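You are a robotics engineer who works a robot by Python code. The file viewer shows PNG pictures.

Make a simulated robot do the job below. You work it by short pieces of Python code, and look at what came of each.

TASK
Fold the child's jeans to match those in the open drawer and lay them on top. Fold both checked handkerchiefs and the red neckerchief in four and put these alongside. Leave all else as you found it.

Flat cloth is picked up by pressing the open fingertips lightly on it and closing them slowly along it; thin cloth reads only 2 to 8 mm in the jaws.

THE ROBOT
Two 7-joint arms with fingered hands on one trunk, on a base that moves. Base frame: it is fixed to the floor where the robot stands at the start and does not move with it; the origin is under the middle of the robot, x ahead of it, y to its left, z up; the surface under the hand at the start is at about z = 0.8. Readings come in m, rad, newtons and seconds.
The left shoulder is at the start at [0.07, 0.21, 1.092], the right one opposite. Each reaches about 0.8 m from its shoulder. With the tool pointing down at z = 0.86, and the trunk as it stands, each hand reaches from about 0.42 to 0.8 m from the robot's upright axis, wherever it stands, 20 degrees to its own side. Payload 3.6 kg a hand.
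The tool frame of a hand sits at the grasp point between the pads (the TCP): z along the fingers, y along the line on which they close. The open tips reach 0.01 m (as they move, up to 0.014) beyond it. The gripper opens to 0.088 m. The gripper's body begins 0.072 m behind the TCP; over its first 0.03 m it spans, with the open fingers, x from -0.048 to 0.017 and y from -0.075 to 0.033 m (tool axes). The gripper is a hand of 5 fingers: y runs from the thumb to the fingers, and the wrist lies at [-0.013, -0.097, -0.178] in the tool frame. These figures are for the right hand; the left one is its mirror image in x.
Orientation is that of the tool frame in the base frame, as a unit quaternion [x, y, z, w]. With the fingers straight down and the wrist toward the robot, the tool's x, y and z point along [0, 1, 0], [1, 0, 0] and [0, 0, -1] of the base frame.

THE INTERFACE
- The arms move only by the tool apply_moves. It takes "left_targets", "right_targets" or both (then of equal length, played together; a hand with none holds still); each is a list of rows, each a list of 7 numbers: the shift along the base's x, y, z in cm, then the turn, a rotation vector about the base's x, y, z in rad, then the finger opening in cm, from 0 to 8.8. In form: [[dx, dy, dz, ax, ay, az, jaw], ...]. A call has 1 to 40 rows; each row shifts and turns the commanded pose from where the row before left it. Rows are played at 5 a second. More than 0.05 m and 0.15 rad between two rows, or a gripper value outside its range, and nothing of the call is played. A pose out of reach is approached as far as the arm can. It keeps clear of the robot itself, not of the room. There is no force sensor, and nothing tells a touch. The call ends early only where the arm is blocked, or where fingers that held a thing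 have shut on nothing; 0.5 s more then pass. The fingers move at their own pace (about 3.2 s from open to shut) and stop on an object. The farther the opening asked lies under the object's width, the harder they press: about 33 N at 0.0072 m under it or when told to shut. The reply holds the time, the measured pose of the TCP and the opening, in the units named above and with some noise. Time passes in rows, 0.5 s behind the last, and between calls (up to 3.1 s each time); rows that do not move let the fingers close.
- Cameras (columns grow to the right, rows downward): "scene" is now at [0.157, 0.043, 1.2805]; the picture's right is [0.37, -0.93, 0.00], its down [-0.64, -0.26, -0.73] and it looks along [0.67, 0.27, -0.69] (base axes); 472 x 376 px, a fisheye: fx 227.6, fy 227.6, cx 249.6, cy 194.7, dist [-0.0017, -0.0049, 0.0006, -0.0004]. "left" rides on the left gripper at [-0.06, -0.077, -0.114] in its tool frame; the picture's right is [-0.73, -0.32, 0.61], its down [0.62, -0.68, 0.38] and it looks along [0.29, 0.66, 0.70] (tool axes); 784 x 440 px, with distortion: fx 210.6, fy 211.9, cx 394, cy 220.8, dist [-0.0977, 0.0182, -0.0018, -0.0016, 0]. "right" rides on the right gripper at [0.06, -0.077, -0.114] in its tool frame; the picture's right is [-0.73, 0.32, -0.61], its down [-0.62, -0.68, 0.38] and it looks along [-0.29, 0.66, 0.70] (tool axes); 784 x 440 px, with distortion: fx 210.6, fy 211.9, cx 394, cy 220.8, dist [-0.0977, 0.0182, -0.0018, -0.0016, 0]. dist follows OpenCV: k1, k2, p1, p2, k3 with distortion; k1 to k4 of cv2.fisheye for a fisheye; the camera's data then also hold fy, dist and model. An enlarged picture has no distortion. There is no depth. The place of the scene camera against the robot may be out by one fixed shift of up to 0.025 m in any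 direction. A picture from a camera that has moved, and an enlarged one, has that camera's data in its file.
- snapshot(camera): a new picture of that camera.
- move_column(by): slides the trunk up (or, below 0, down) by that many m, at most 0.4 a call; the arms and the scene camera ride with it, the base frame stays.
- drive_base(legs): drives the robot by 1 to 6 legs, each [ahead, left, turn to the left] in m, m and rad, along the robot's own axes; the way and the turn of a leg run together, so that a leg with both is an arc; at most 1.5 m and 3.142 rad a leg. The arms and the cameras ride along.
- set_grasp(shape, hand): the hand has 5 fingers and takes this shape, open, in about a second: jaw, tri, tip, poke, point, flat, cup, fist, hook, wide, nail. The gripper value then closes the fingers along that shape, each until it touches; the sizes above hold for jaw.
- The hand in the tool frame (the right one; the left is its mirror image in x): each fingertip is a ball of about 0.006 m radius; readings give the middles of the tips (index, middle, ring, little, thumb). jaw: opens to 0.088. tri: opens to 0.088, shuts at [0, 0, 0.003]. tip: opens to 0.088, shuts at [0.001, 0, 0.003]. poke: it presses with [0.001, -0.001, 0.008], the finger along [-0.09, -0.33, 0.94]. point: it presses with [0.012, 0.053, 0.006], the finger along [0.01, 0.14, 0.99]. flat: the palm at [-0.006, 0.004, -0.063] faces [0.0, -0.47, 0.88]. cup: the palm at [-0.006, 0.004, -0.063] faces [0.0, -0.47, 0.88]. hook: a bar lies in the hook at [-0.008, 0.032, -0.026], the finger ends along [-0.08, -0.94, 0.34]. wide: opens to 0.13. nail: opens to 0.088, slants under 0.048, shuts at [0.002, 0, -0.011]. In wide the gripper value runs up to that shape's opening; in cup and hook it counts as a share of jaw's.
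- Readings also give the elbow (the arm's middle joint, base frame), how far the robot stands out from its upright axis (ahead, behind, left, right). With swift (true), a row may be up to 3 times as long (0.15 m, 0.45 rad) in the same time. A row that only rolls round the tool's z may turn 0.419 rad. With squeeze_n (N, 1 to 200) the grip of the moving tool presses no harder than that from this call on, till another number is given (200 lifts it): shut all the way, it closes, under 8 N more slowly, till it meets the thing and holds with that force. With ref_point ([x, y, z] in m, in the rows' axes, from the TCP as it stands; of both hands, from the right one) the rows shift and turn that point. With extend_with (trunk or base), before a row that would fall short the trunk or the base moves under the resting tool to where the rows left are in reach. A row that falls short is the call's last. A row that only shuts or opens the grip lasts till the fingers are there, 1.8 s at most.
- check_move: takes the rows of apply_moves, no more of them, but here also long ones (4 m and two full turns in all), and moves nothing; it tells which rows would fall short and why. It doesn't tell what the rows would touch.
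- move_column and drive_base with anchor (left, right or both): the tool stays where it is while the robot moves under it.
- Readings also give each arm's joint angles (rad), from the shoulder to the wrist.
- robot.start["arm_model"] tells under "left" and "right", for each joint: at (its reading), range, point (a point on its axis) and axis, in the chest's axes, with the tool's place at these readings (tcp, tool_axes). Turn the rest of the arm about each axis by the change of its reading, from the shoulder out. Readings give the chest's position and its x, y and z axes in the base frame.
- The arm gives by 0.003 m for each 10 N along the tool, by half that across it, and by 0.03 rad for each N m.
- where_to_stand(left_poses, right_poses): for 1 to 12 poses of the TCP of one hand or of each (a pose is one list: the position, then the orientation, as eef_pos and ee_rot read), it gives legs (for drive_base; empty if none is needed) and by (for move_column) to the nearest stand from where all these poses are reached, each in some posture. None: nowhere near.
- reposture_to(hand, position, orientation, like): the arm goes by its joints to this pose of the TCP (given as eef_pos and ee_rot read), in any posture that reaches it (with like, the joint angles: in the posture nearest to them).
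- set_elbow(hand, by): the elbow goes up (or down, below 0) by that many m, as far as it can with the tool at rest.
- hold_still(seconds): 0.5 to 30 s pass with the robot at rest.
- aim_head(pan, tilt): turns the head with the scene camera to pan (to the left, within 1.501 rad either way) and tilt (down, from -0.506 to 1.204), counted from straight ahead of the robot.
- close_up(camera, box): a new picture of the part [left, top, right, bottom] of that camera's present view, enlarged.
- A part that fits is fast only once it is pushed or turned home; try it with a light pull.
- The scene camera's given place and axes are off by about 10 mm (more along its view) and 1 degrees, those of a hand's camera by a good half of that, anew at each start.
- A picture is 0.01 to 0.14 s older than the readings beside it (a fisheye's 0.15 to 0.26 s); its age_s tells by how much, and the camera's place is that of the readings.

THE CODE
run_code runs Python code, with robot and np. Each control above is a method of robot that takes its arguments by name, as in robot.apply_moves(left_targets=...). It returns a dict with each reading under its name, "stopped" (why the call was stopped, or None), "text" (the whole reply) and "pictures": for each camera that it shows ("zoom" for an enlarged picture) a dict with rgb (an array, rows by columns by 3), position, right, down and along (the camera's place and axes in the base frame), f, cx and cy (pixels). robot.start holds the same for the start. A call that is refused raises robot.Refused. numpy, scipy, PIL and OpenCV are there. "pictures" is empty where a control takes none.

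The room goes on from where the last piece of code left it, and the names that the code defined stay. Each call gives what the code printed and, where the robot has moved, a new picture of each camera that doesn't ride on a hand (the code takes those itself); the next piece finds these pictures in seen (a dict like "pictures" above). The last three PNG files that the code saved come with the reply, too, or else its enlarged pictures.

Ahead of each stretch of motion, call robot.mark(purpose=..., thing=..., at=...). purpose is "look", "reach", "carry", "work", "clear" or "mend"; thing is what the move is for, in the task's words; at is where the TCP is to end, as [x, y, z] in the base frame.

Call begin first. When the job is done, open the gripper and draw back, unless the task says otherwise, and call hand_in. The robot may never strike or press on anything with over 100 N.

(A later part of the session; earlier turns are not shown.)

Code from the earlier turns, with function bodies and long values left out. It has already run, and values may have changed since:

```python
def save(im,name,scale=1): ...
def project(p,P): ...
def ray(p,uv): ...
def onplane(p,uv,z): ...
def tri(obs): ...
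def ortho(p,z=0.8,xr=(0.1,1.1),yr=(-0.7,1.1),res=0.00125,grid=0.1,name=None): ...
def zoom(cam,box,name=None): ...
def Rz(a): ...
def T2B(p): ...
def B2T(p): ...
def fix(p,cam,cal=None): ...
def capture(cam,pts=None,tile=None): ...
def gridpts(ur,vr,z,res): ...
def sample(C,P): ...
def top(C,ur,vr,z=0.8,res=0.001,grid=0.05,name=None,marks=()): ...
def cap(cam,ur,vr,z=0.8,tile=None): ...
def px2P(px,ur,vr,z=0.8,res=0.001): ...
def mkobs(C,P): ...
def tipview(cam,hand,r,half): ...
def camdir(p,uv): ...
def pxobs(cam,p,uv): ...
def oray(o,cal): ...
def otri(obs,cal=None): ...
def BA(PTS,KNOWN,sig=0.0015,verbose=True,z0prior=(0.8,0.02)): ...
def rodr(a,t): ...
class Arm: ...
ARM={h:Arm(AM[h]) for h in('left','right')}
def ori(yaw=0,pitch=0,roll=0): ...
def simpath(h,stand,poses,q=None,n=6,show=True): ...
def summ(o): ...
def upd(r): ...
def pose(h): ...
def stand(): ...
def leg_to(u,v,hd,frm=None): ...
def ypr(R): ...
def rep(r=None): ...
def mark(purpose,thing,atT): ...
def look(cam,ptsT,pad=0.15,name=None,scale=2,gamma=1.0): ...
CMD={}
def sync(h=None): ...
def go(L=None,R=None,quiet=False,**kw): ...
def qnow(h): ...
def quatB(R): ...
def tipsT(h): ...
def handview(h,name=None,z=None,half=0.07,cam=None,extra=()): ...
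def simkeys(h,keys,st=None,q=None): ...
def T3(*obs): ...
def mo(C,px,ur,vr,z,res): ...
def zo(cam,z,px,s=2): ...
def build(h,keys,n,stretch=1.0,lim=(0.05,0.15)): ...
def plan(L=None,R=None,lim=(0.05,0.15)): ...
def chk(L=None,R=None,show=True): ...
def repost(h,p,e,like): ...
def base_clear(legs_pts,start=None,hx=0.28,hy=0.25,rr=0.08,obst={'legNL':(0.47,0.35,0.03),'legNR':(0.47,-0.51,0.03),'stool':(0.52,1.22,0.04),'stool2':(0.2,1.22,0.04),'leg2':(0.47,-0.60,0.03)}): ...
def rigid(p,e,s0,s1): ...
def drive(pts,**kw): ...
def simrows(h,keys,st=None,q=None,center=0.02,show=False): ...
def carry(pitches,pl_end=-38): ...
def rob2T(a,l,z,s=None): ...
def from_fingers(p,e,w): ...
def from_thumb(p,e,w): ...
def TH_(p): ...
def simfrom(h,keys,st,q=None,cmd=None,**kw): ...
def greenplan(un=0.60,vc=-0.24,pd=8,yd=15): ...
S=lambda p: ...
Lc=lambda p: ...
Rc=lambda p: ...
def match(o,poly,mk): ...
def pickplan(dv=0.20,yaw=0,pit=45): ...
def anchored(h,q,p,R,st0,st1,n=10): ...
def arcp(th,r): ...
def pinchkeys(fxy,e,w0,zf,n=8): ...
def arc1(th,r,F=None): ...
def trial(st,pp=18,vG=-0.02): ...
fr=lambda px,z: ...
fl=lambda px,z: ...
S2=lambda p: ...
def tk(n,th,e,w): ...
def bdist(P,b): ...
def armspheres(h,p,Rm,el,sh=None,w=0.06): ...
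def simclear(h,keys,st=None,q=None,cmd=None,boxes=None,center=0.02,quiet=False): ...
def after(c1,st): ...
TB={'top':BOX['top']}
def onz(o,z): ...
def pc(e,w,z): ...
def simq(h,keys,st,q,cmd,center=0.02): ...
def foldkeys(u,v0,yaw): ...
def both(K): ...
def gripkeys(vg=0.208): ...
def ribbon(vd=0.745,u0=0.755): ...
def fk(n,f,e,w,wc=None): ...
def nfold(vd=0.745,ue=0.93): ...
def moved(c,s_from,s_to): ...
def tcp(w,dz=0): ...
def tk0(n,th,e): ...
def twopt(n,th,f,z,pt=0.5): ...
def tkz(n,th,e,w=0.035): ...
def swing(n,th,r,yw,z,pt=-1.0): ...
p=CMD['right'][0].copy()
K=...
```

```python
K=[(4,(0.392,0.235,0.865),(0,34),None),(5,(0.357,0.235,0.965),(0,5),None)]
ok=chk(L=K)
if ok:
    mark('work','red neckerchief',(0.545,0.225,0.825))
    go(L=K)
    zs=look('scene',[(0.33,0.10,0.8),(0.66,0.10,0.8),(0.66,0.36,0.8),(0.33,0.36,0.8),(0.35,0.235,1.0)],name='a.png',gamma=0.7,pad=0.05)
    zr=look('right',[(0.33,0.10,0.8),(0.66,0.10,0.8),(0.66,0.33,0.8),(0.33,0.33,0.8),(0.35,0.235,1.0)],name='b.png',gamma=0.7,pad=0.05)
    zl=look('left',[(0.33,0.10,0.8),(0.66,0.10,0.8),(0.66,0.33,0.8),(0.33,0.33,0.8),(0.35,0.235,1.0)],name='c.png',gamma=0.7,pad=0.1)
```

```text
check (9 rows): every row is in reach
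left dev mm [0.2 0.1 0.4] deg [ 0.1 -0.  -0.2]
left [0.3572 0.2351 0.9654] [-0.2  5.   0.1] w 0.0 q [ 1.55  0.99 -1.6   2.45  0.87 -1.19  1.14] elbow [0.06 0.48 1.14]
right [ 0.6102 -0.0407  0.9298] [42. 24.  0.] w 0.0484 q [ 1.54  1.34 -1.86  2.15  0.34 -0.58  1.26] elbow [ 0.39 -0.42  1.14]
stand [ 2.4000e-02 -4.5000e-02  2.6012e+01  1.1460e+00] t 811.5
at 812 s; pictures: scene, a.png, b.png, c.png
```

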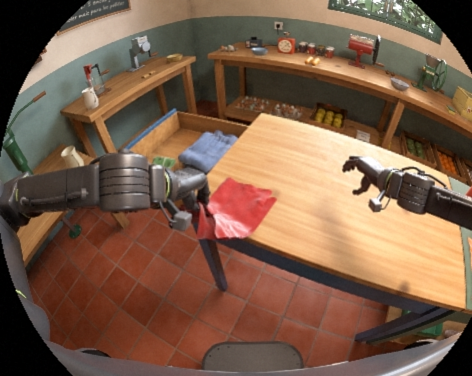

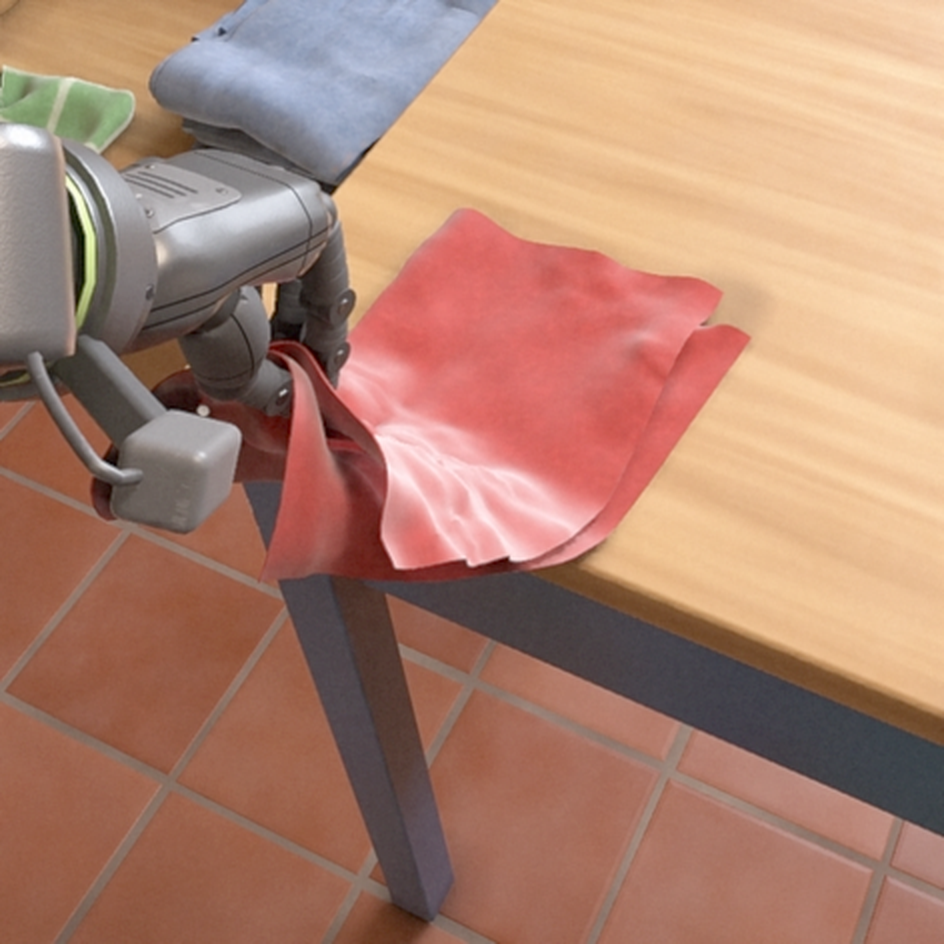

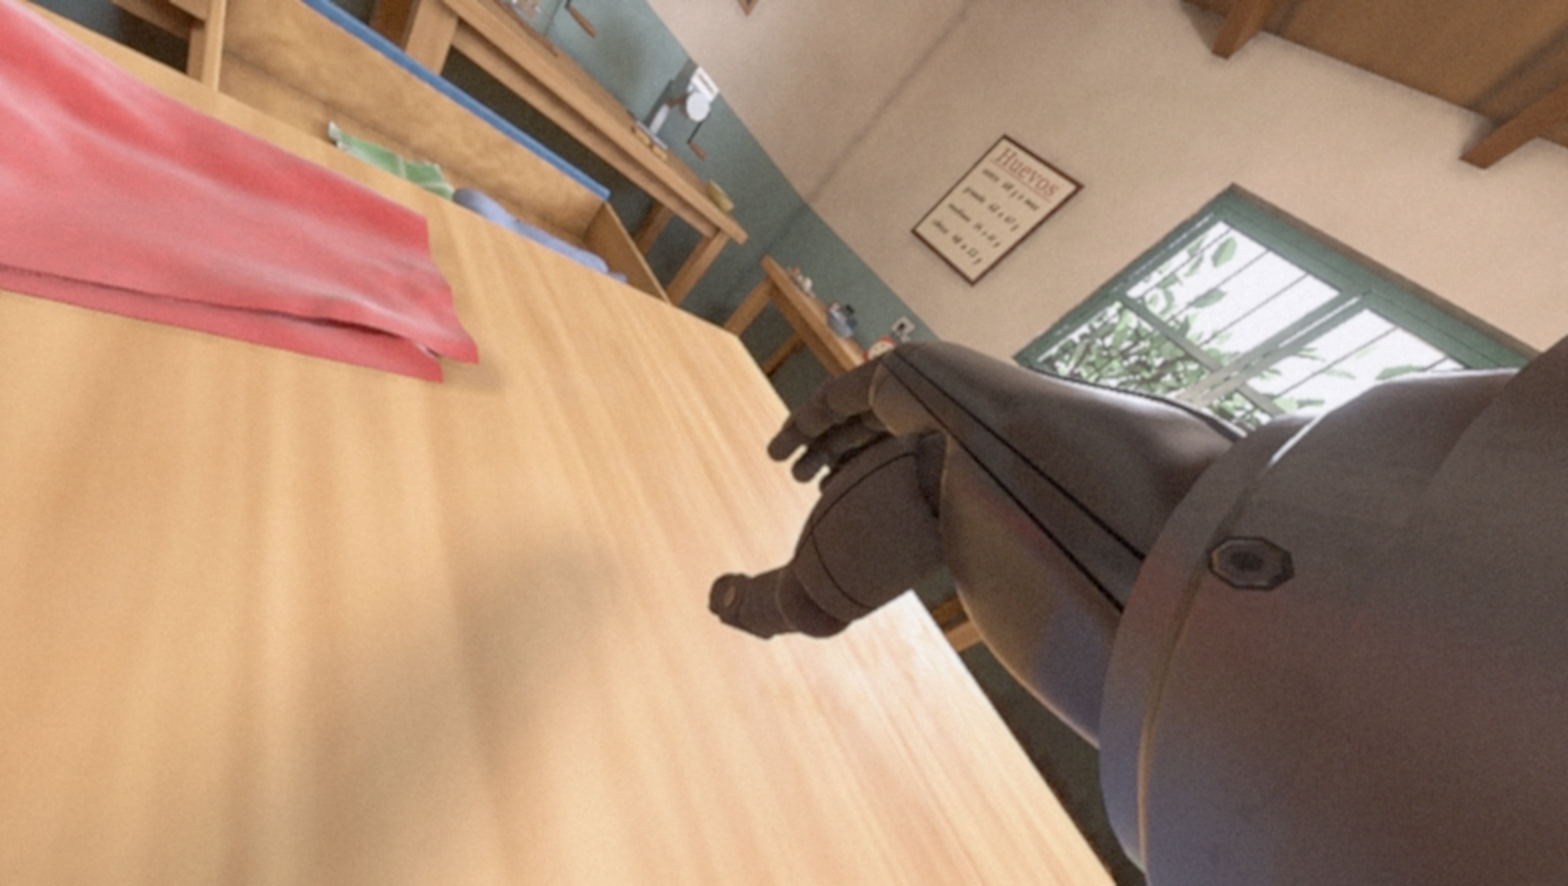

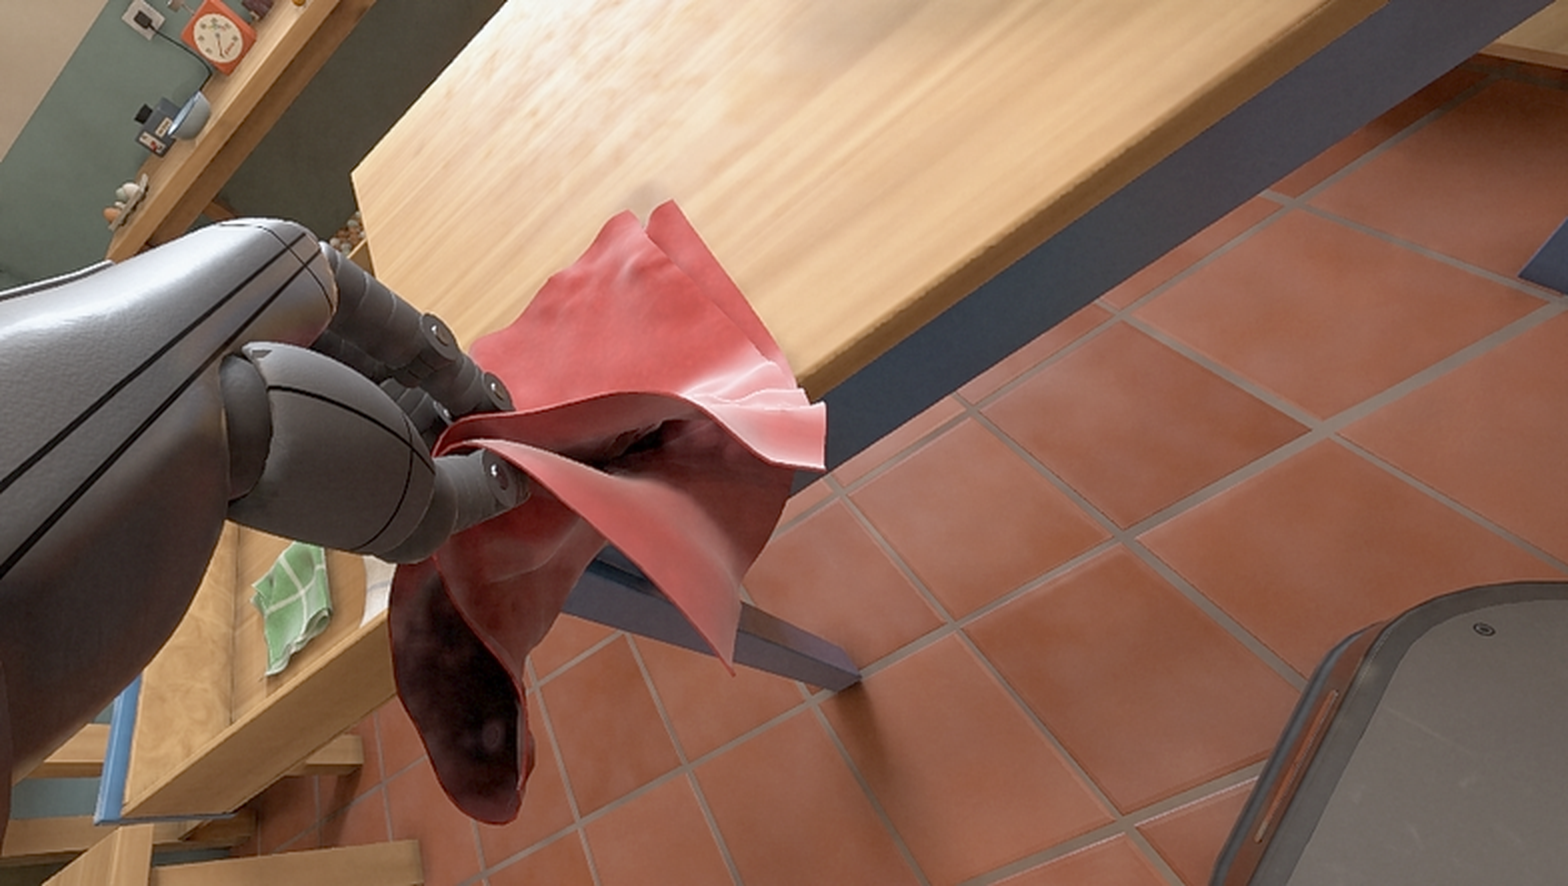

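```python
print('A',T3(S((722,292)),Rc((479,362))),'D',T3(S((751,340)),Rc((443,381)),Lc((673,199))),'spine',T3(S((466,209)),Rc((427,218))))
print('B',T3(S((262,580)),Lc((733,675))),'C',T3(S((395,568)),Lc((825,469))),'spine near',T3(S((105,515)),Lc((505,822))))
for nm,px in [('sp1',(400,275)),('hBo',(610,540)),('hT',(610,500)),('far mid',(597,251))]: print(nm,onz(S(px),0.804))
```

```text
A (array([0.596, 0.163, 0.802]), array([1.4, 1.4])) D (array([0.574, 0.139, 0.802]), array([2.7, 1.9, 0.8])) spine (array([0.585, 0.308, 0.813]), array([1.4, 1.4]))
B (array([0.302, 0.218, 0.932]), array([0., 0.])) C (array([0.321, 0.176, 0.942]), array([1.4, 1.4])) spine near (array([0.295, 0.272, 0.947]), array([1.2, 1.2]))
sp1 [0.533 0.319 0.804]
hBo [0.434 0.153 0.804]
hT [0.453 0.161 0.804]
far mid [0.592 0.233 0.804]
at 812 s; pictures: none, as the robot has not moved
```

```python
K=[(2,(0.356,0.235,0.995),(0,1),None),(3,(0.42,0.235,0.987),(0,-4),None),(3,(0.48,0.235,0.945),(0,-12),None),(3,(0.52,0.235,0.885),(0,-22),None)]
simclear('left',K,boxes=TB)
ok=chk(L=K)
def views():
    global zs,zr,zl
    zs=look('scene',[(0.36,0.10,0.8),(0.62,0.10,0.8),(0.62,0.36,0.8),(0.36,0.36,0.8),(0.5,0.235,0.92)],name='a.png',gamma=0.7,pad=0.05)
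    zr=look('right',[(0.36,0.10,0.8),(0.62,0.10,0.8),(0.62,0.33,0.8),(0.36,0.33,0.8),(0.5,0.235,0.92)],name='b.png',gamma=0.7,pad=0.05)
    zl=look('left',[(0.36,0.10,0.8),(0.62,0.10,0.8),(0.62,0.33,0.8),(0.36,0.33,0.8),(0.5,0.235,0.92)],name='c.png',gamma=0.7,pad=0.1)
if ok:
    go(L=K); views()
```

```text
left [ 2.000e-02 -4.000e-02  2.601e+01  1.150e+00] err 0.000 margin 0.10 j4 q6 -1.22..-1.14 q [ 1.57  0.31 -1.77  1.29  1.49 -1.15  0.56] el [0.23 0.36 1.14] {}
check (11 rows): every row is in reach
left dev mm [ 0.2 -0.2  0.6] deg [ 0.1 -0.1 -0.2]
left [0.5202 0.2348 0.8856] [ -0.2 -21.9   0.1] w 0.0 q [ 1.5   0.33 -1.64  1.32  1.38 -1.24  0.57] elbow [0.23 0.37 1.12]
right [ 0.6104 -0.0408  0.93  ] [42.  24.1  0.1] w 0.0484 q [ 1.55  1.34 -1.86  2.16  0.35 -0.58  1.26] elbow [ 0.39 -0.42  1.13]
stand [ 2.4000e-02 -4.5000e-02  2.6012e+01  1.1440e+00] t 815.1
at 815 s; pictures: scene, a.png, b.png, c.png
```

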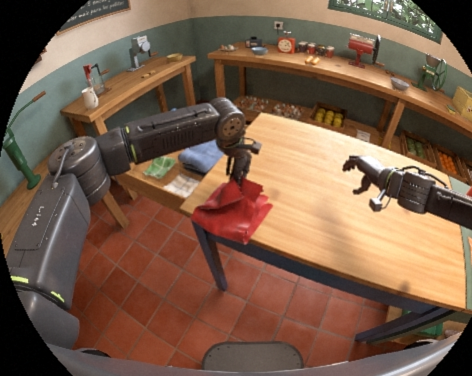

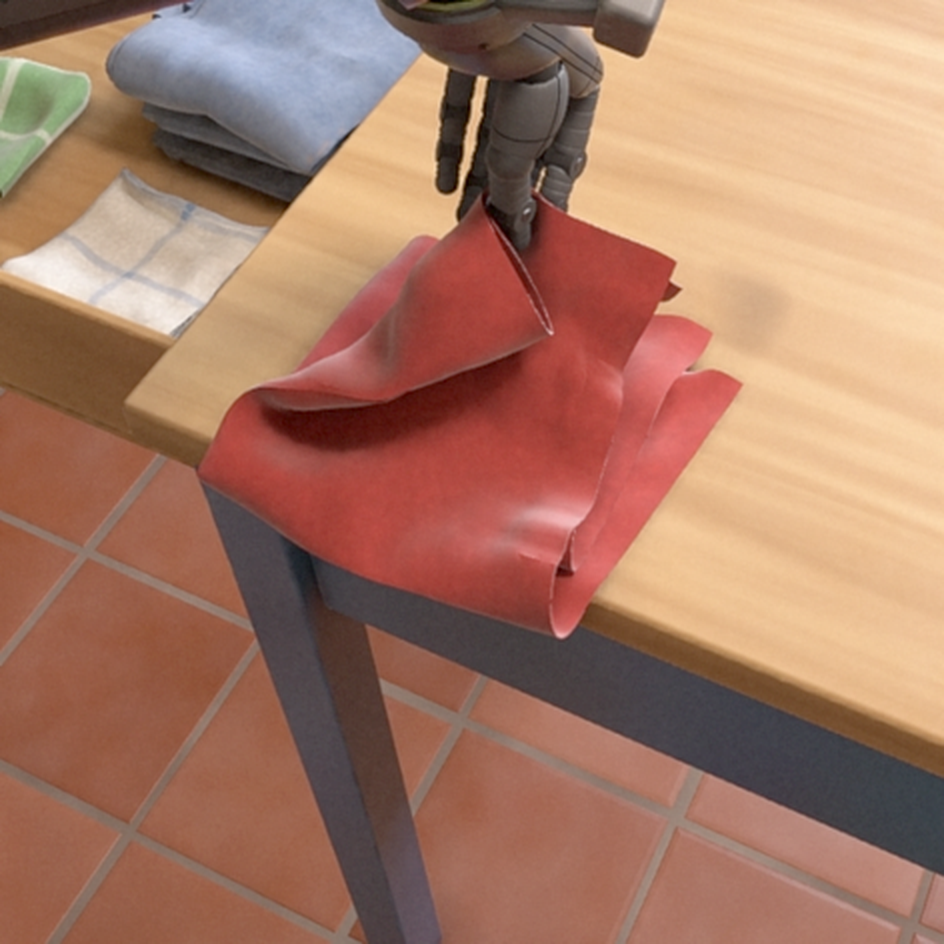

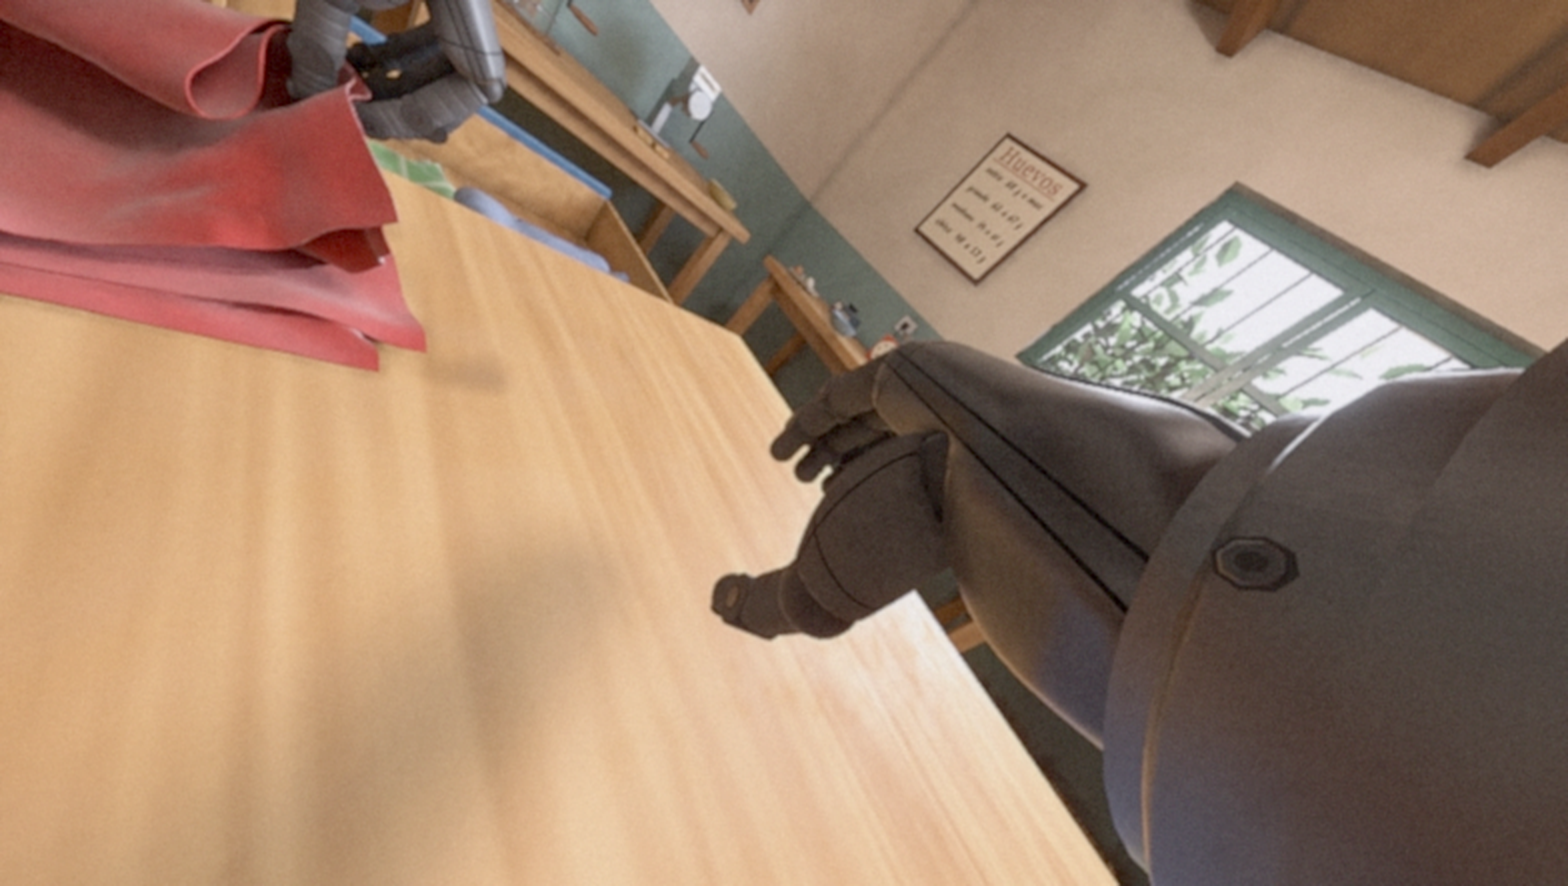

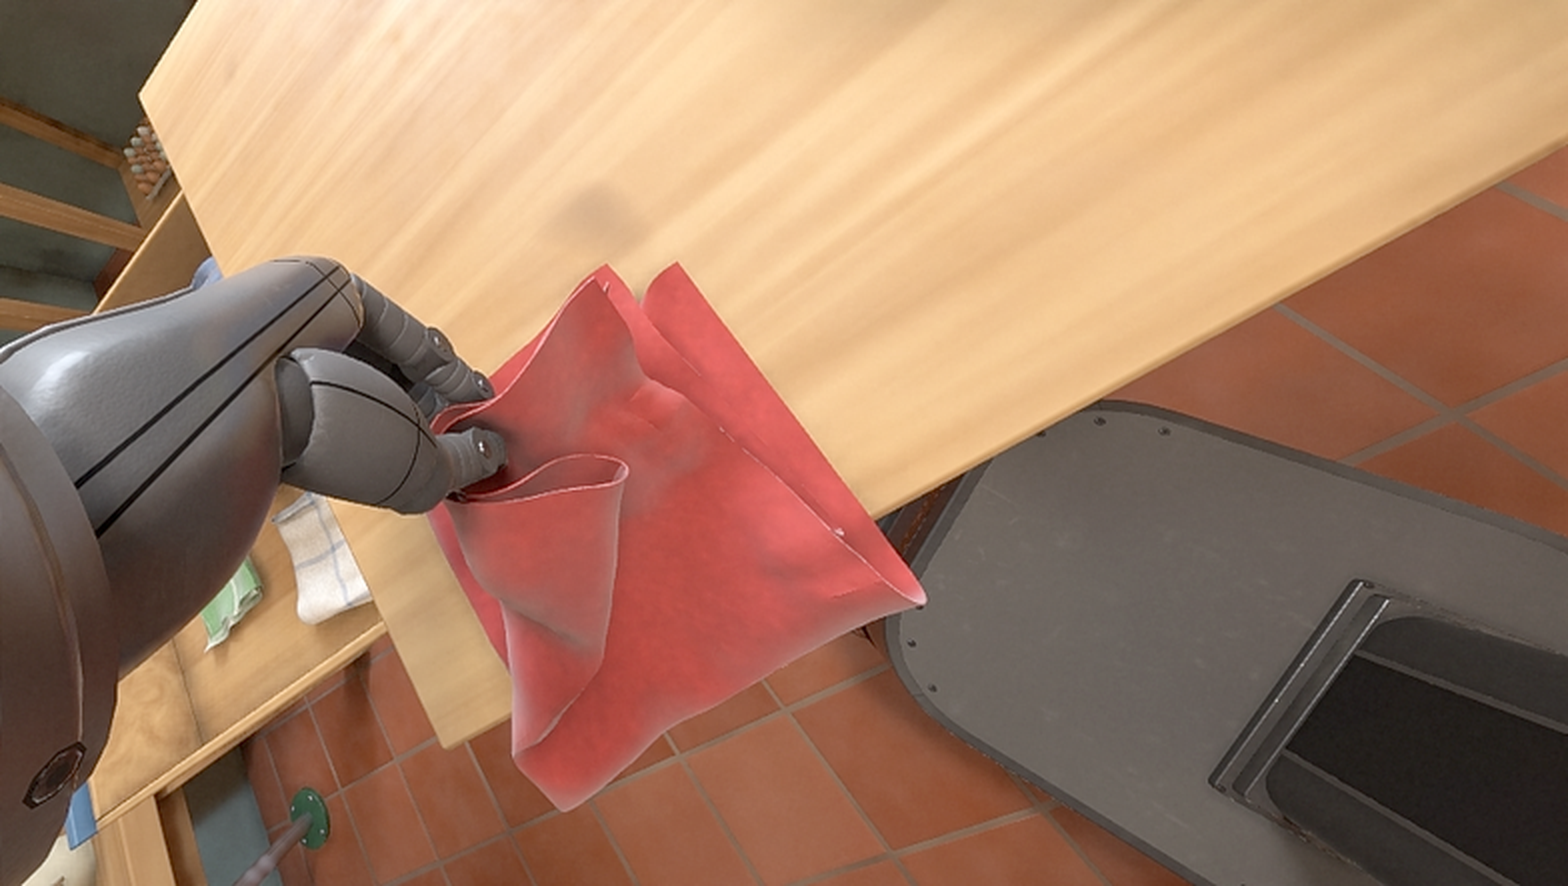

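```python
print('A',T3(S((712,332)),Rc((426,351)),Lc((607,263))),'D',T3(S((743,384)),Rc((378,370)),Lc((678,262))),'spine far',onz(S((425,237)),0.812))
print('B',T3(S((675,263)),Rc((398,220)),Lc((595,277))),'C',T3(S((682,290)),Rc((383,264))))
print('flap tip',T3(S((552,332)),Lc((627,468))),T3(S((552,332)),Rc((215,117))))
print('hinge low',T3(S((240,398)),Lc((514,755))),'fold left',T3(S((199,470)),Lc((565,810))),'fold right',T3(S((562,637)),Lc((925,598))))
print('hem top',T3(S((487,196)),Lc((445,500))))
print(tipsT('left').round(3))
```

```text
A (array([0.57 , 0.164, 0.802]), array([1.5, 0.9, 0.8])) D (array([0.548, 0.14 , 0.801]), array([1.8, 1.2, 0.7])) spine far [0.557 0.308 0.812]
B (array([0.543, 0.173, 0.871]), array([1.9, 1.1, 1. ])) C (array([0.544, 0.17 , 0.849]), array([1.7, 1.7]))
flap tip (array([0.488, 0.205, 0.866]), array([0.6, 0.6])) (array([0.491, 0.206, 0.866]), array([2.2, 2.2]))
hinge low (array([0.423, 0.318, 0.838]), array([0.7, 0.7])) fold left (array([0.393, 0.32 , 0.823]), array([0.2, 0.2])) fold right (array([0.397, 0.159, 0.802]), array([2.1, 2.1]))
hem top (array([0.508, 0.242, 0.91 ]), array([0.8, 0.8]))
[[0.523 0.228 0.88 ]
 [0.524 0.245 0.882]
 [0.52  0.258 0.886]
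 [0.526 0.271 0.894]
 [0.517 0.235 0.886]]
at 815 s; pictures: none, as the robot has not moved
```

```python
K=[(2,(0.533,0.232,0.852),(0,-21),None),(3,(0.538,0.230,0.826),(0,-14),None)]
K2=[tk(4,(0.532,0.230,0.824),(0,0),0.035),tk(2,(0.529,0.231,0.823),(0,8),0.05)]
print(K2)
simclear('left',K+K2,boxes=TB)
if chk(L=K+K2):
    go(L=K); views()
```

```text
[(4, array([0.5555, 0.23  , 0.826 ]), (0, 0), 0.035), (2, array([0.55941996, 0.231     , 0.8292949 ]), (0, 8), 0.05)]
left [ 2.000e-02 -4.000e-02  2.601e+01  1.140e+00] err 0.000 margin 0.22 j6 q6 -1.19..-0.76 q [ 1.33  0.44 -1.71  1.5   0.69 -0.76  1.01] el [0.2  0.39 1.07] {'top': (0.041, 'little', 4)}
check (11 rows): every row is in reach
left dev mm [ 0.  -0.5  0.4] deg [-0.3 -0.1 -0.4]
left [0.538  0.2295 0.8264] [ -0.4 -13.9  -0.3] w 0.0 q [ 1.39  0.32 -1.69  1.31  1.21 -1.02  0.65] elbow [0.23 0.37 1.09]
right [ 0.6104 -0.0409  0.9299] [42.  24.1  0.1] w 0.0484 q [ 1.54  1.34 -1.86  2.16  0.34 -0.58  1.26] elbow [ 0.39 -0.42  1.14]
stand [ 2.4000e-02 -4.5000e-02  2.6012e+01  1.1470e+00] t 816.8
at 817 s; pictures: scene, a.png, b.png, c.png
```

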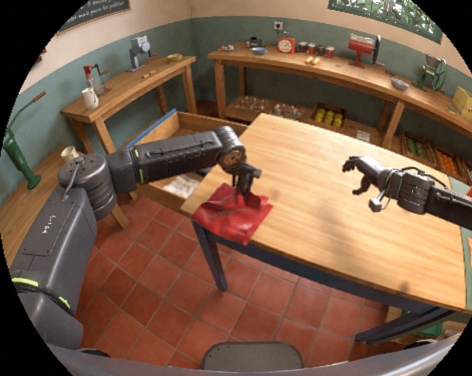

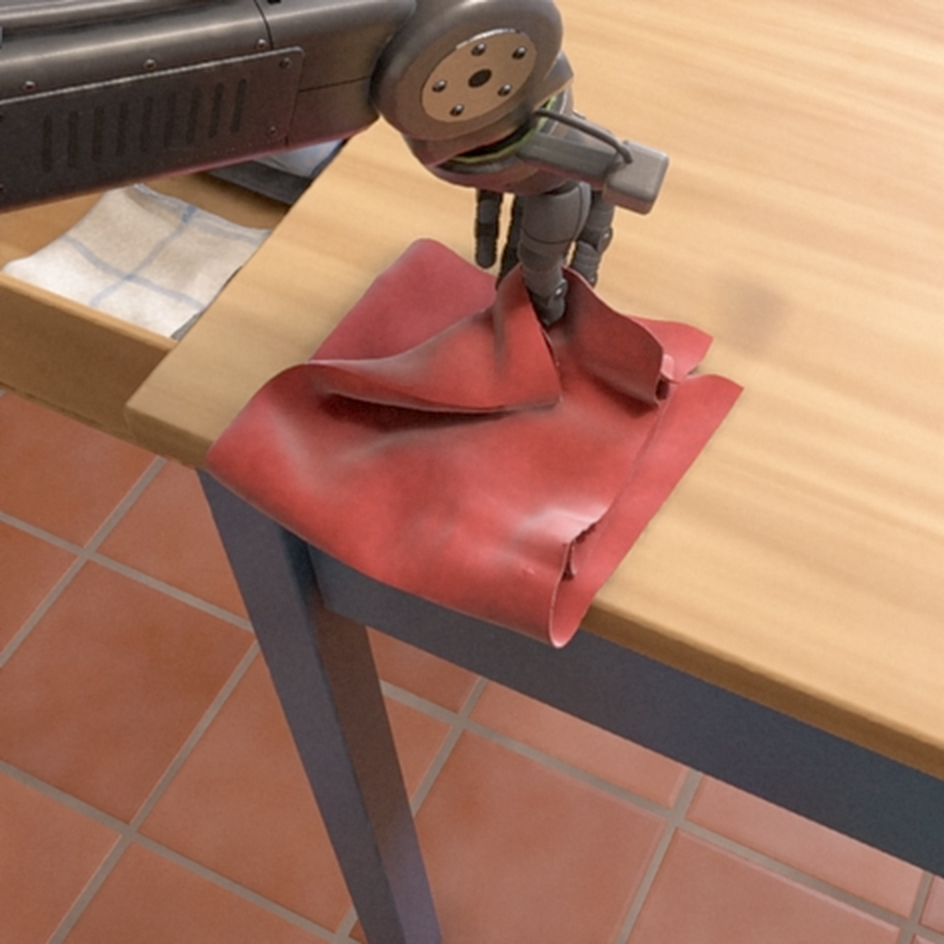

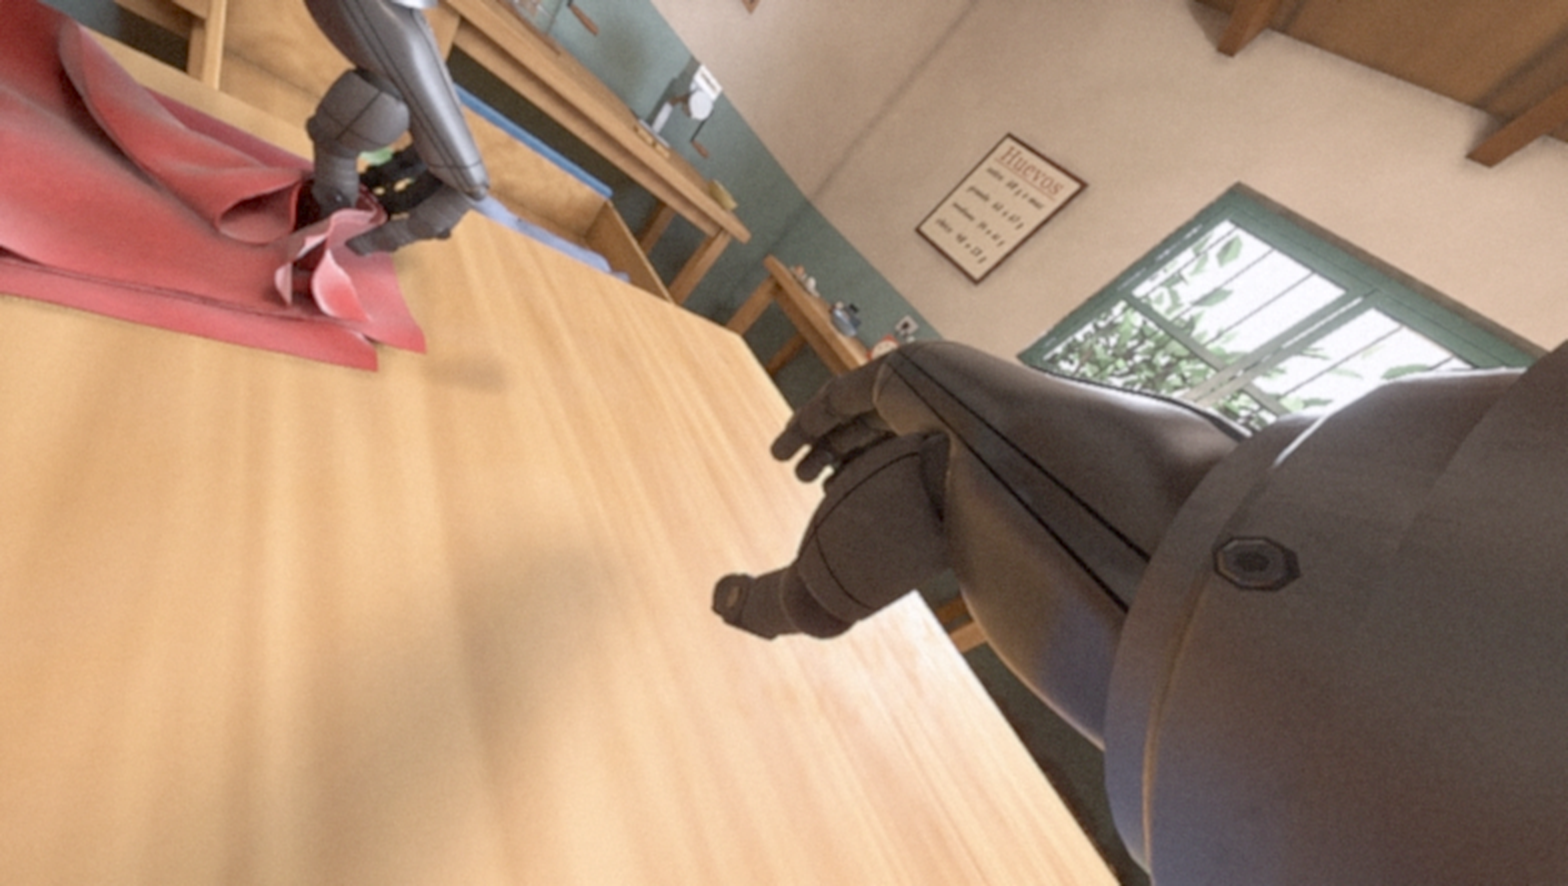

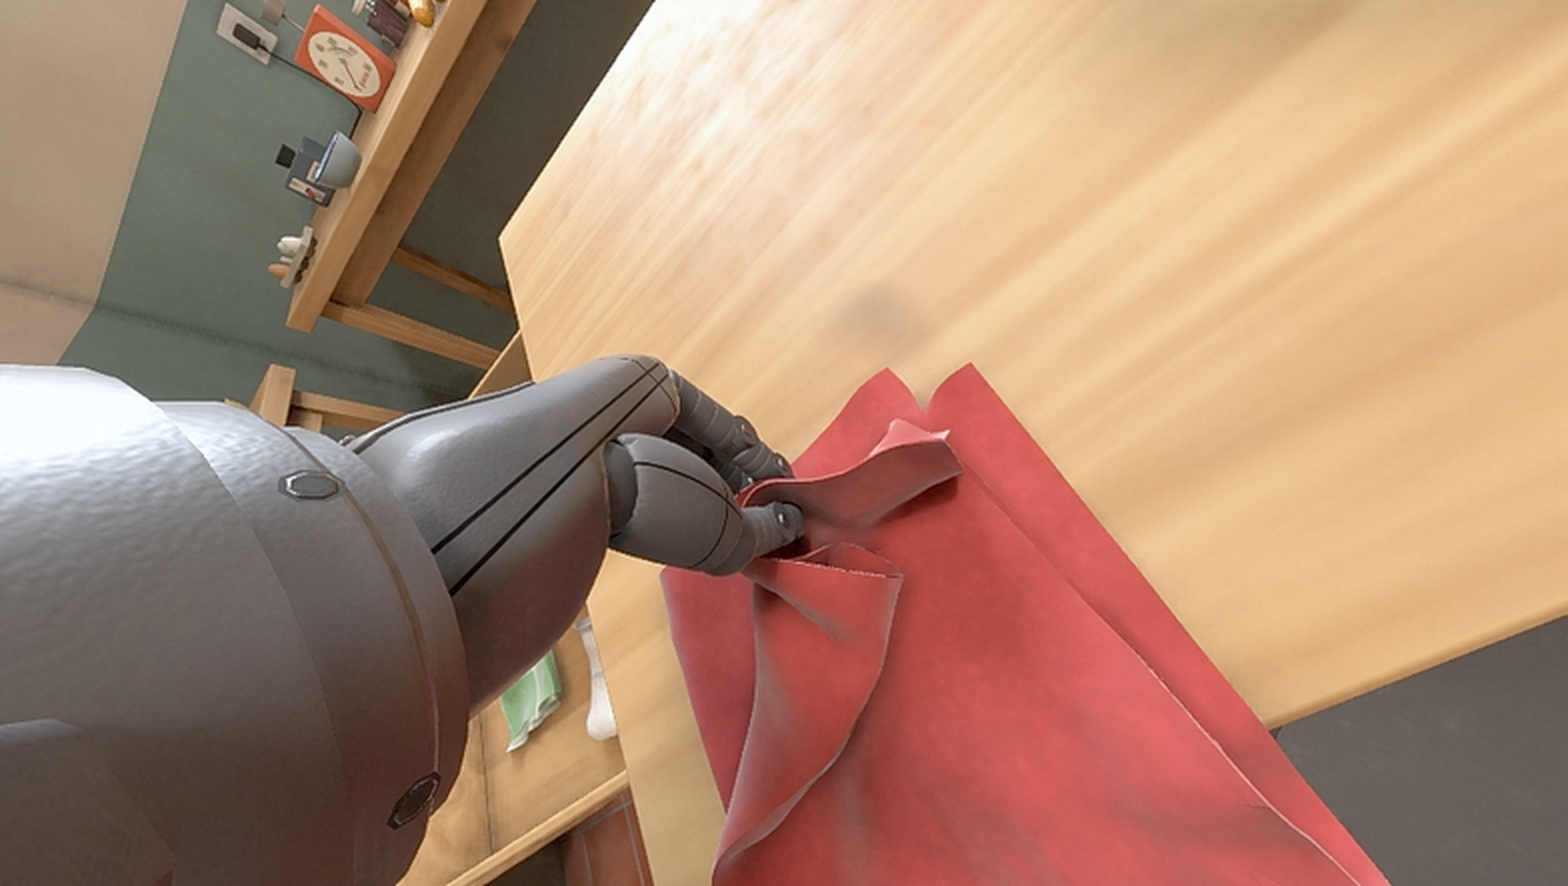

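```python
K2=[tk(3,(0.537,0.230,0.826),(0,-4),0.028),tk(3,(0.553,0.230,0.825),(0,6),0.05)]
if chk(L=K2):
    go(L=K2); views(); print(tipsT('left').round(3))
```

```text
check (6 rows): every row is in reach
left dev mm [-0.  -0.6  0.9] deg [-0.1  0.1 -0.3]
left [0.5836 0.2294 0.8311] [-0.3  5.9 -0.1] w 0.0476 q [ 1.32  0.36 -1.67  1.38  0.8  -0.77  0.89] elbow [0.22 0.38 1.07]
right [ 0.6104 -0.0409  0.93  ] [42.  24.1  0.1] w 0.0484 q [ 1.54  1.34 -1.86  2.16  0.34 -0.58  1.26] elbow [ 0.39 -0.42  1.14]
stand [ 2.4000e-02 -4.5000e-02  2.6012e+01  1.1470e+00] t 818.5
[[0.615 0.225 0.83 ]
 [0.616 0.238 0.83 ]
 [0.615 0.252 0.835]
 [0.616 0.265 0.845]
 [0.553 0.229 0.825]]
at 819 s; pictures: scene, a.png, b.png, c.png
```

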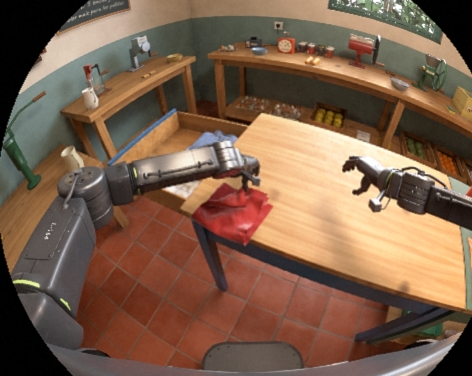

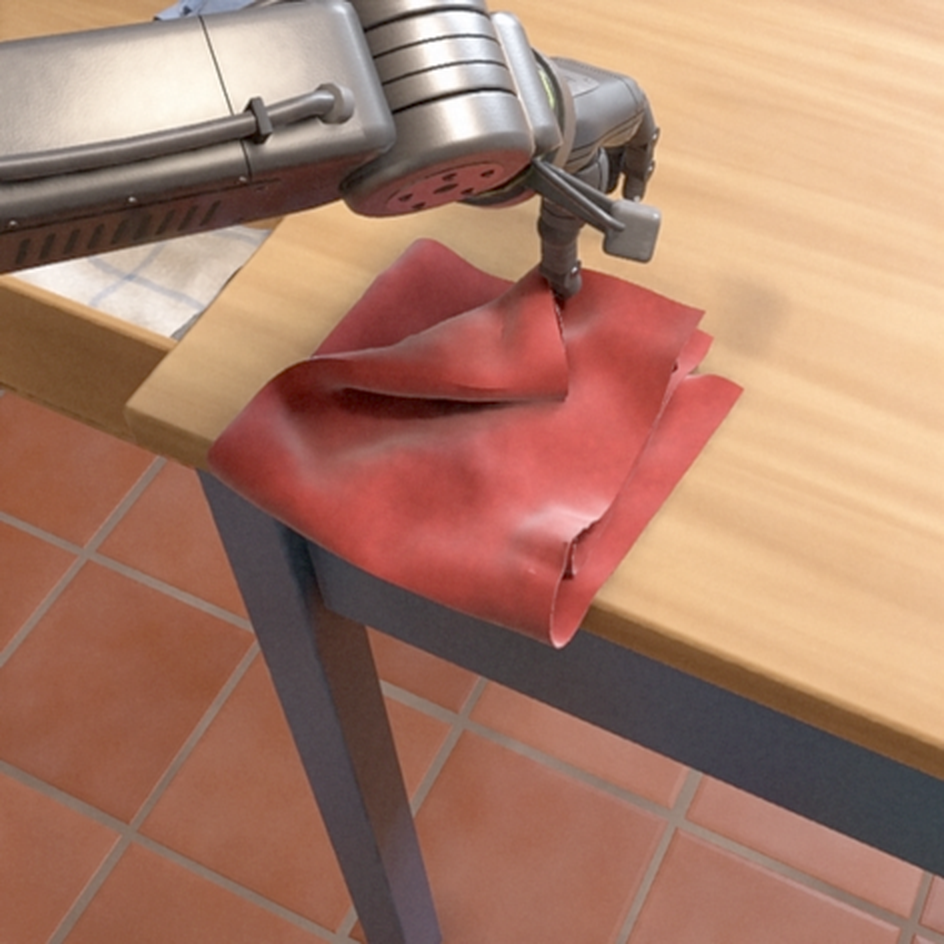

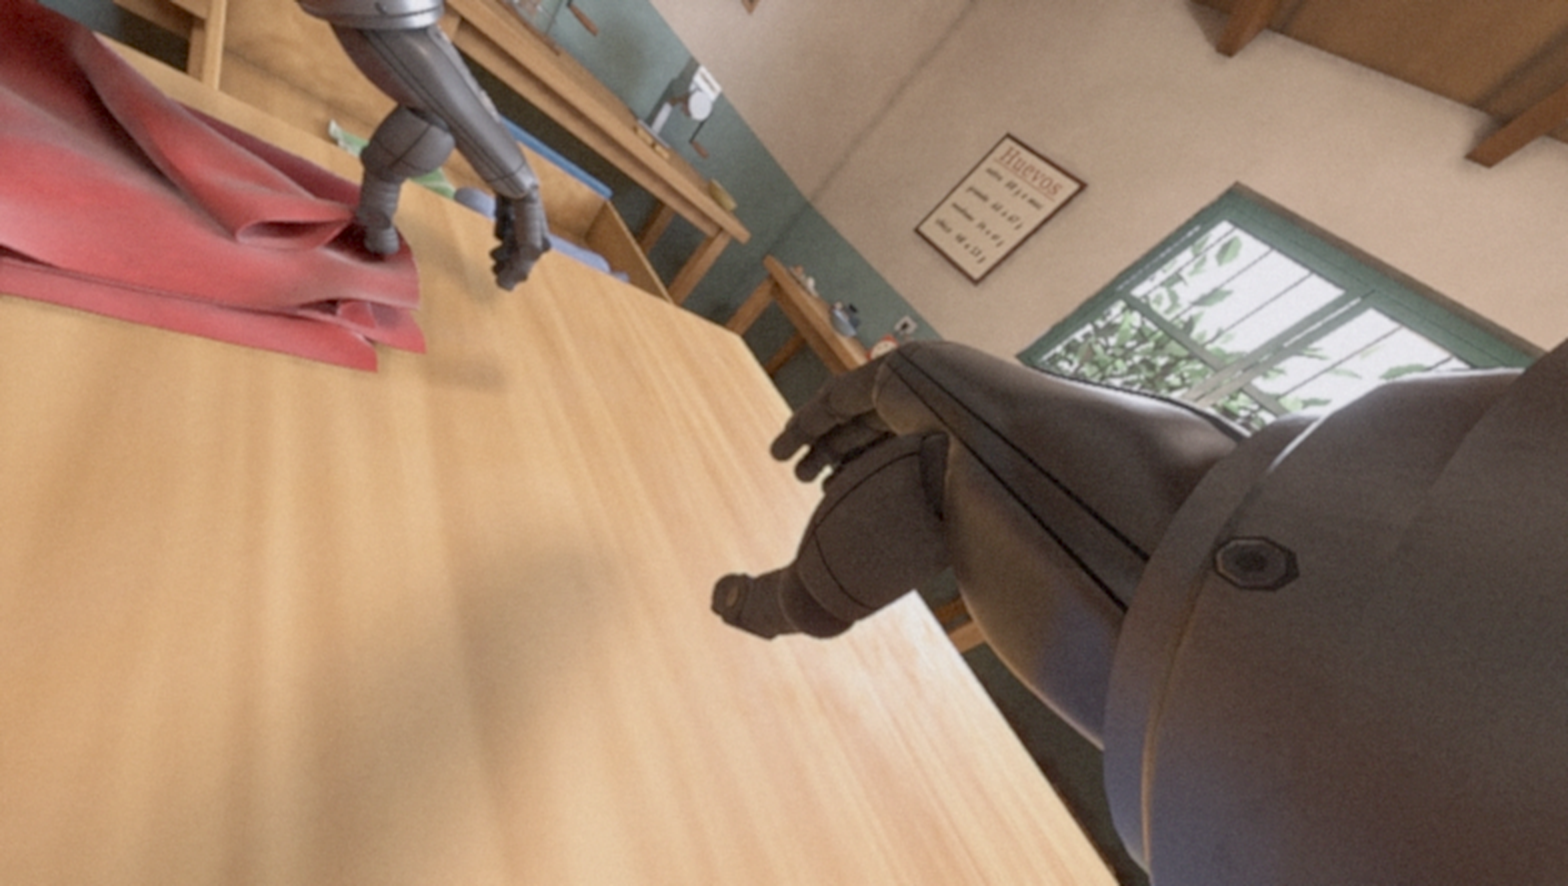

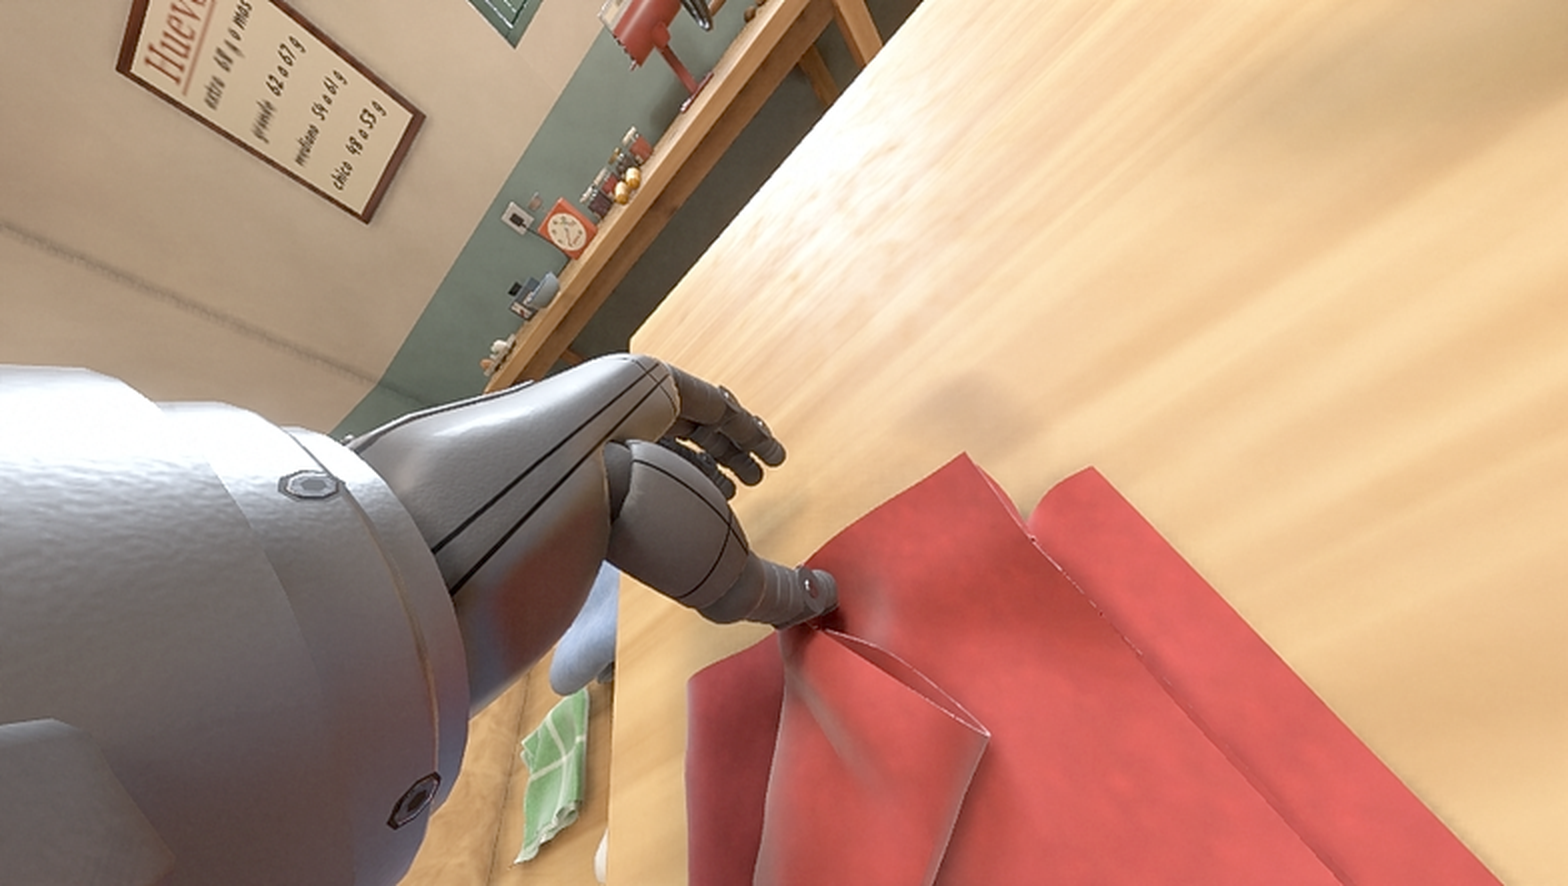

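```python
print('B',T3(S((705,311)),Rc((420,309)),Lc((966,452))))
print('flap tip',T3(S((567,401)),Lc((990,735)),Rc((236,240))))
print('hinge low',onz(S((305,360)),0.828))
zr=look('right',[(0.50,0.13,0.8),(0.59,0.13,0.8),(0.59,0.26,0.8),(0.50,0.26,0.85)],name='b.png',gamma=0.7,pad=0.15)
zs=look('scene',[(0.50,0.13,0.8),(0.59,0.13,0.8),(0.59,0.26,0.8),(0.50,0.26,0.83)],name='a.png',gamma=0.7,pad=0.1)
zl=look('left',[(0.39,0.14,0.8),(0.58,0.14,0.8),(0.58,0.33,0.8),(0.39,0.33,0.8)],name='c.png',gamma=0.7,pad=0.05)
```

```text
B (array([0.56 , 0.165, 0.829]), array([1.9, 1.6, 0.4]))
flap tip (array([0.502, 0.206, 0.81 ]), array([2.8, 1.3, 1.8]))
hinge low [0.459 0.31  0.828]
at 819 s; pictures: b.png, a.png, c.png
```

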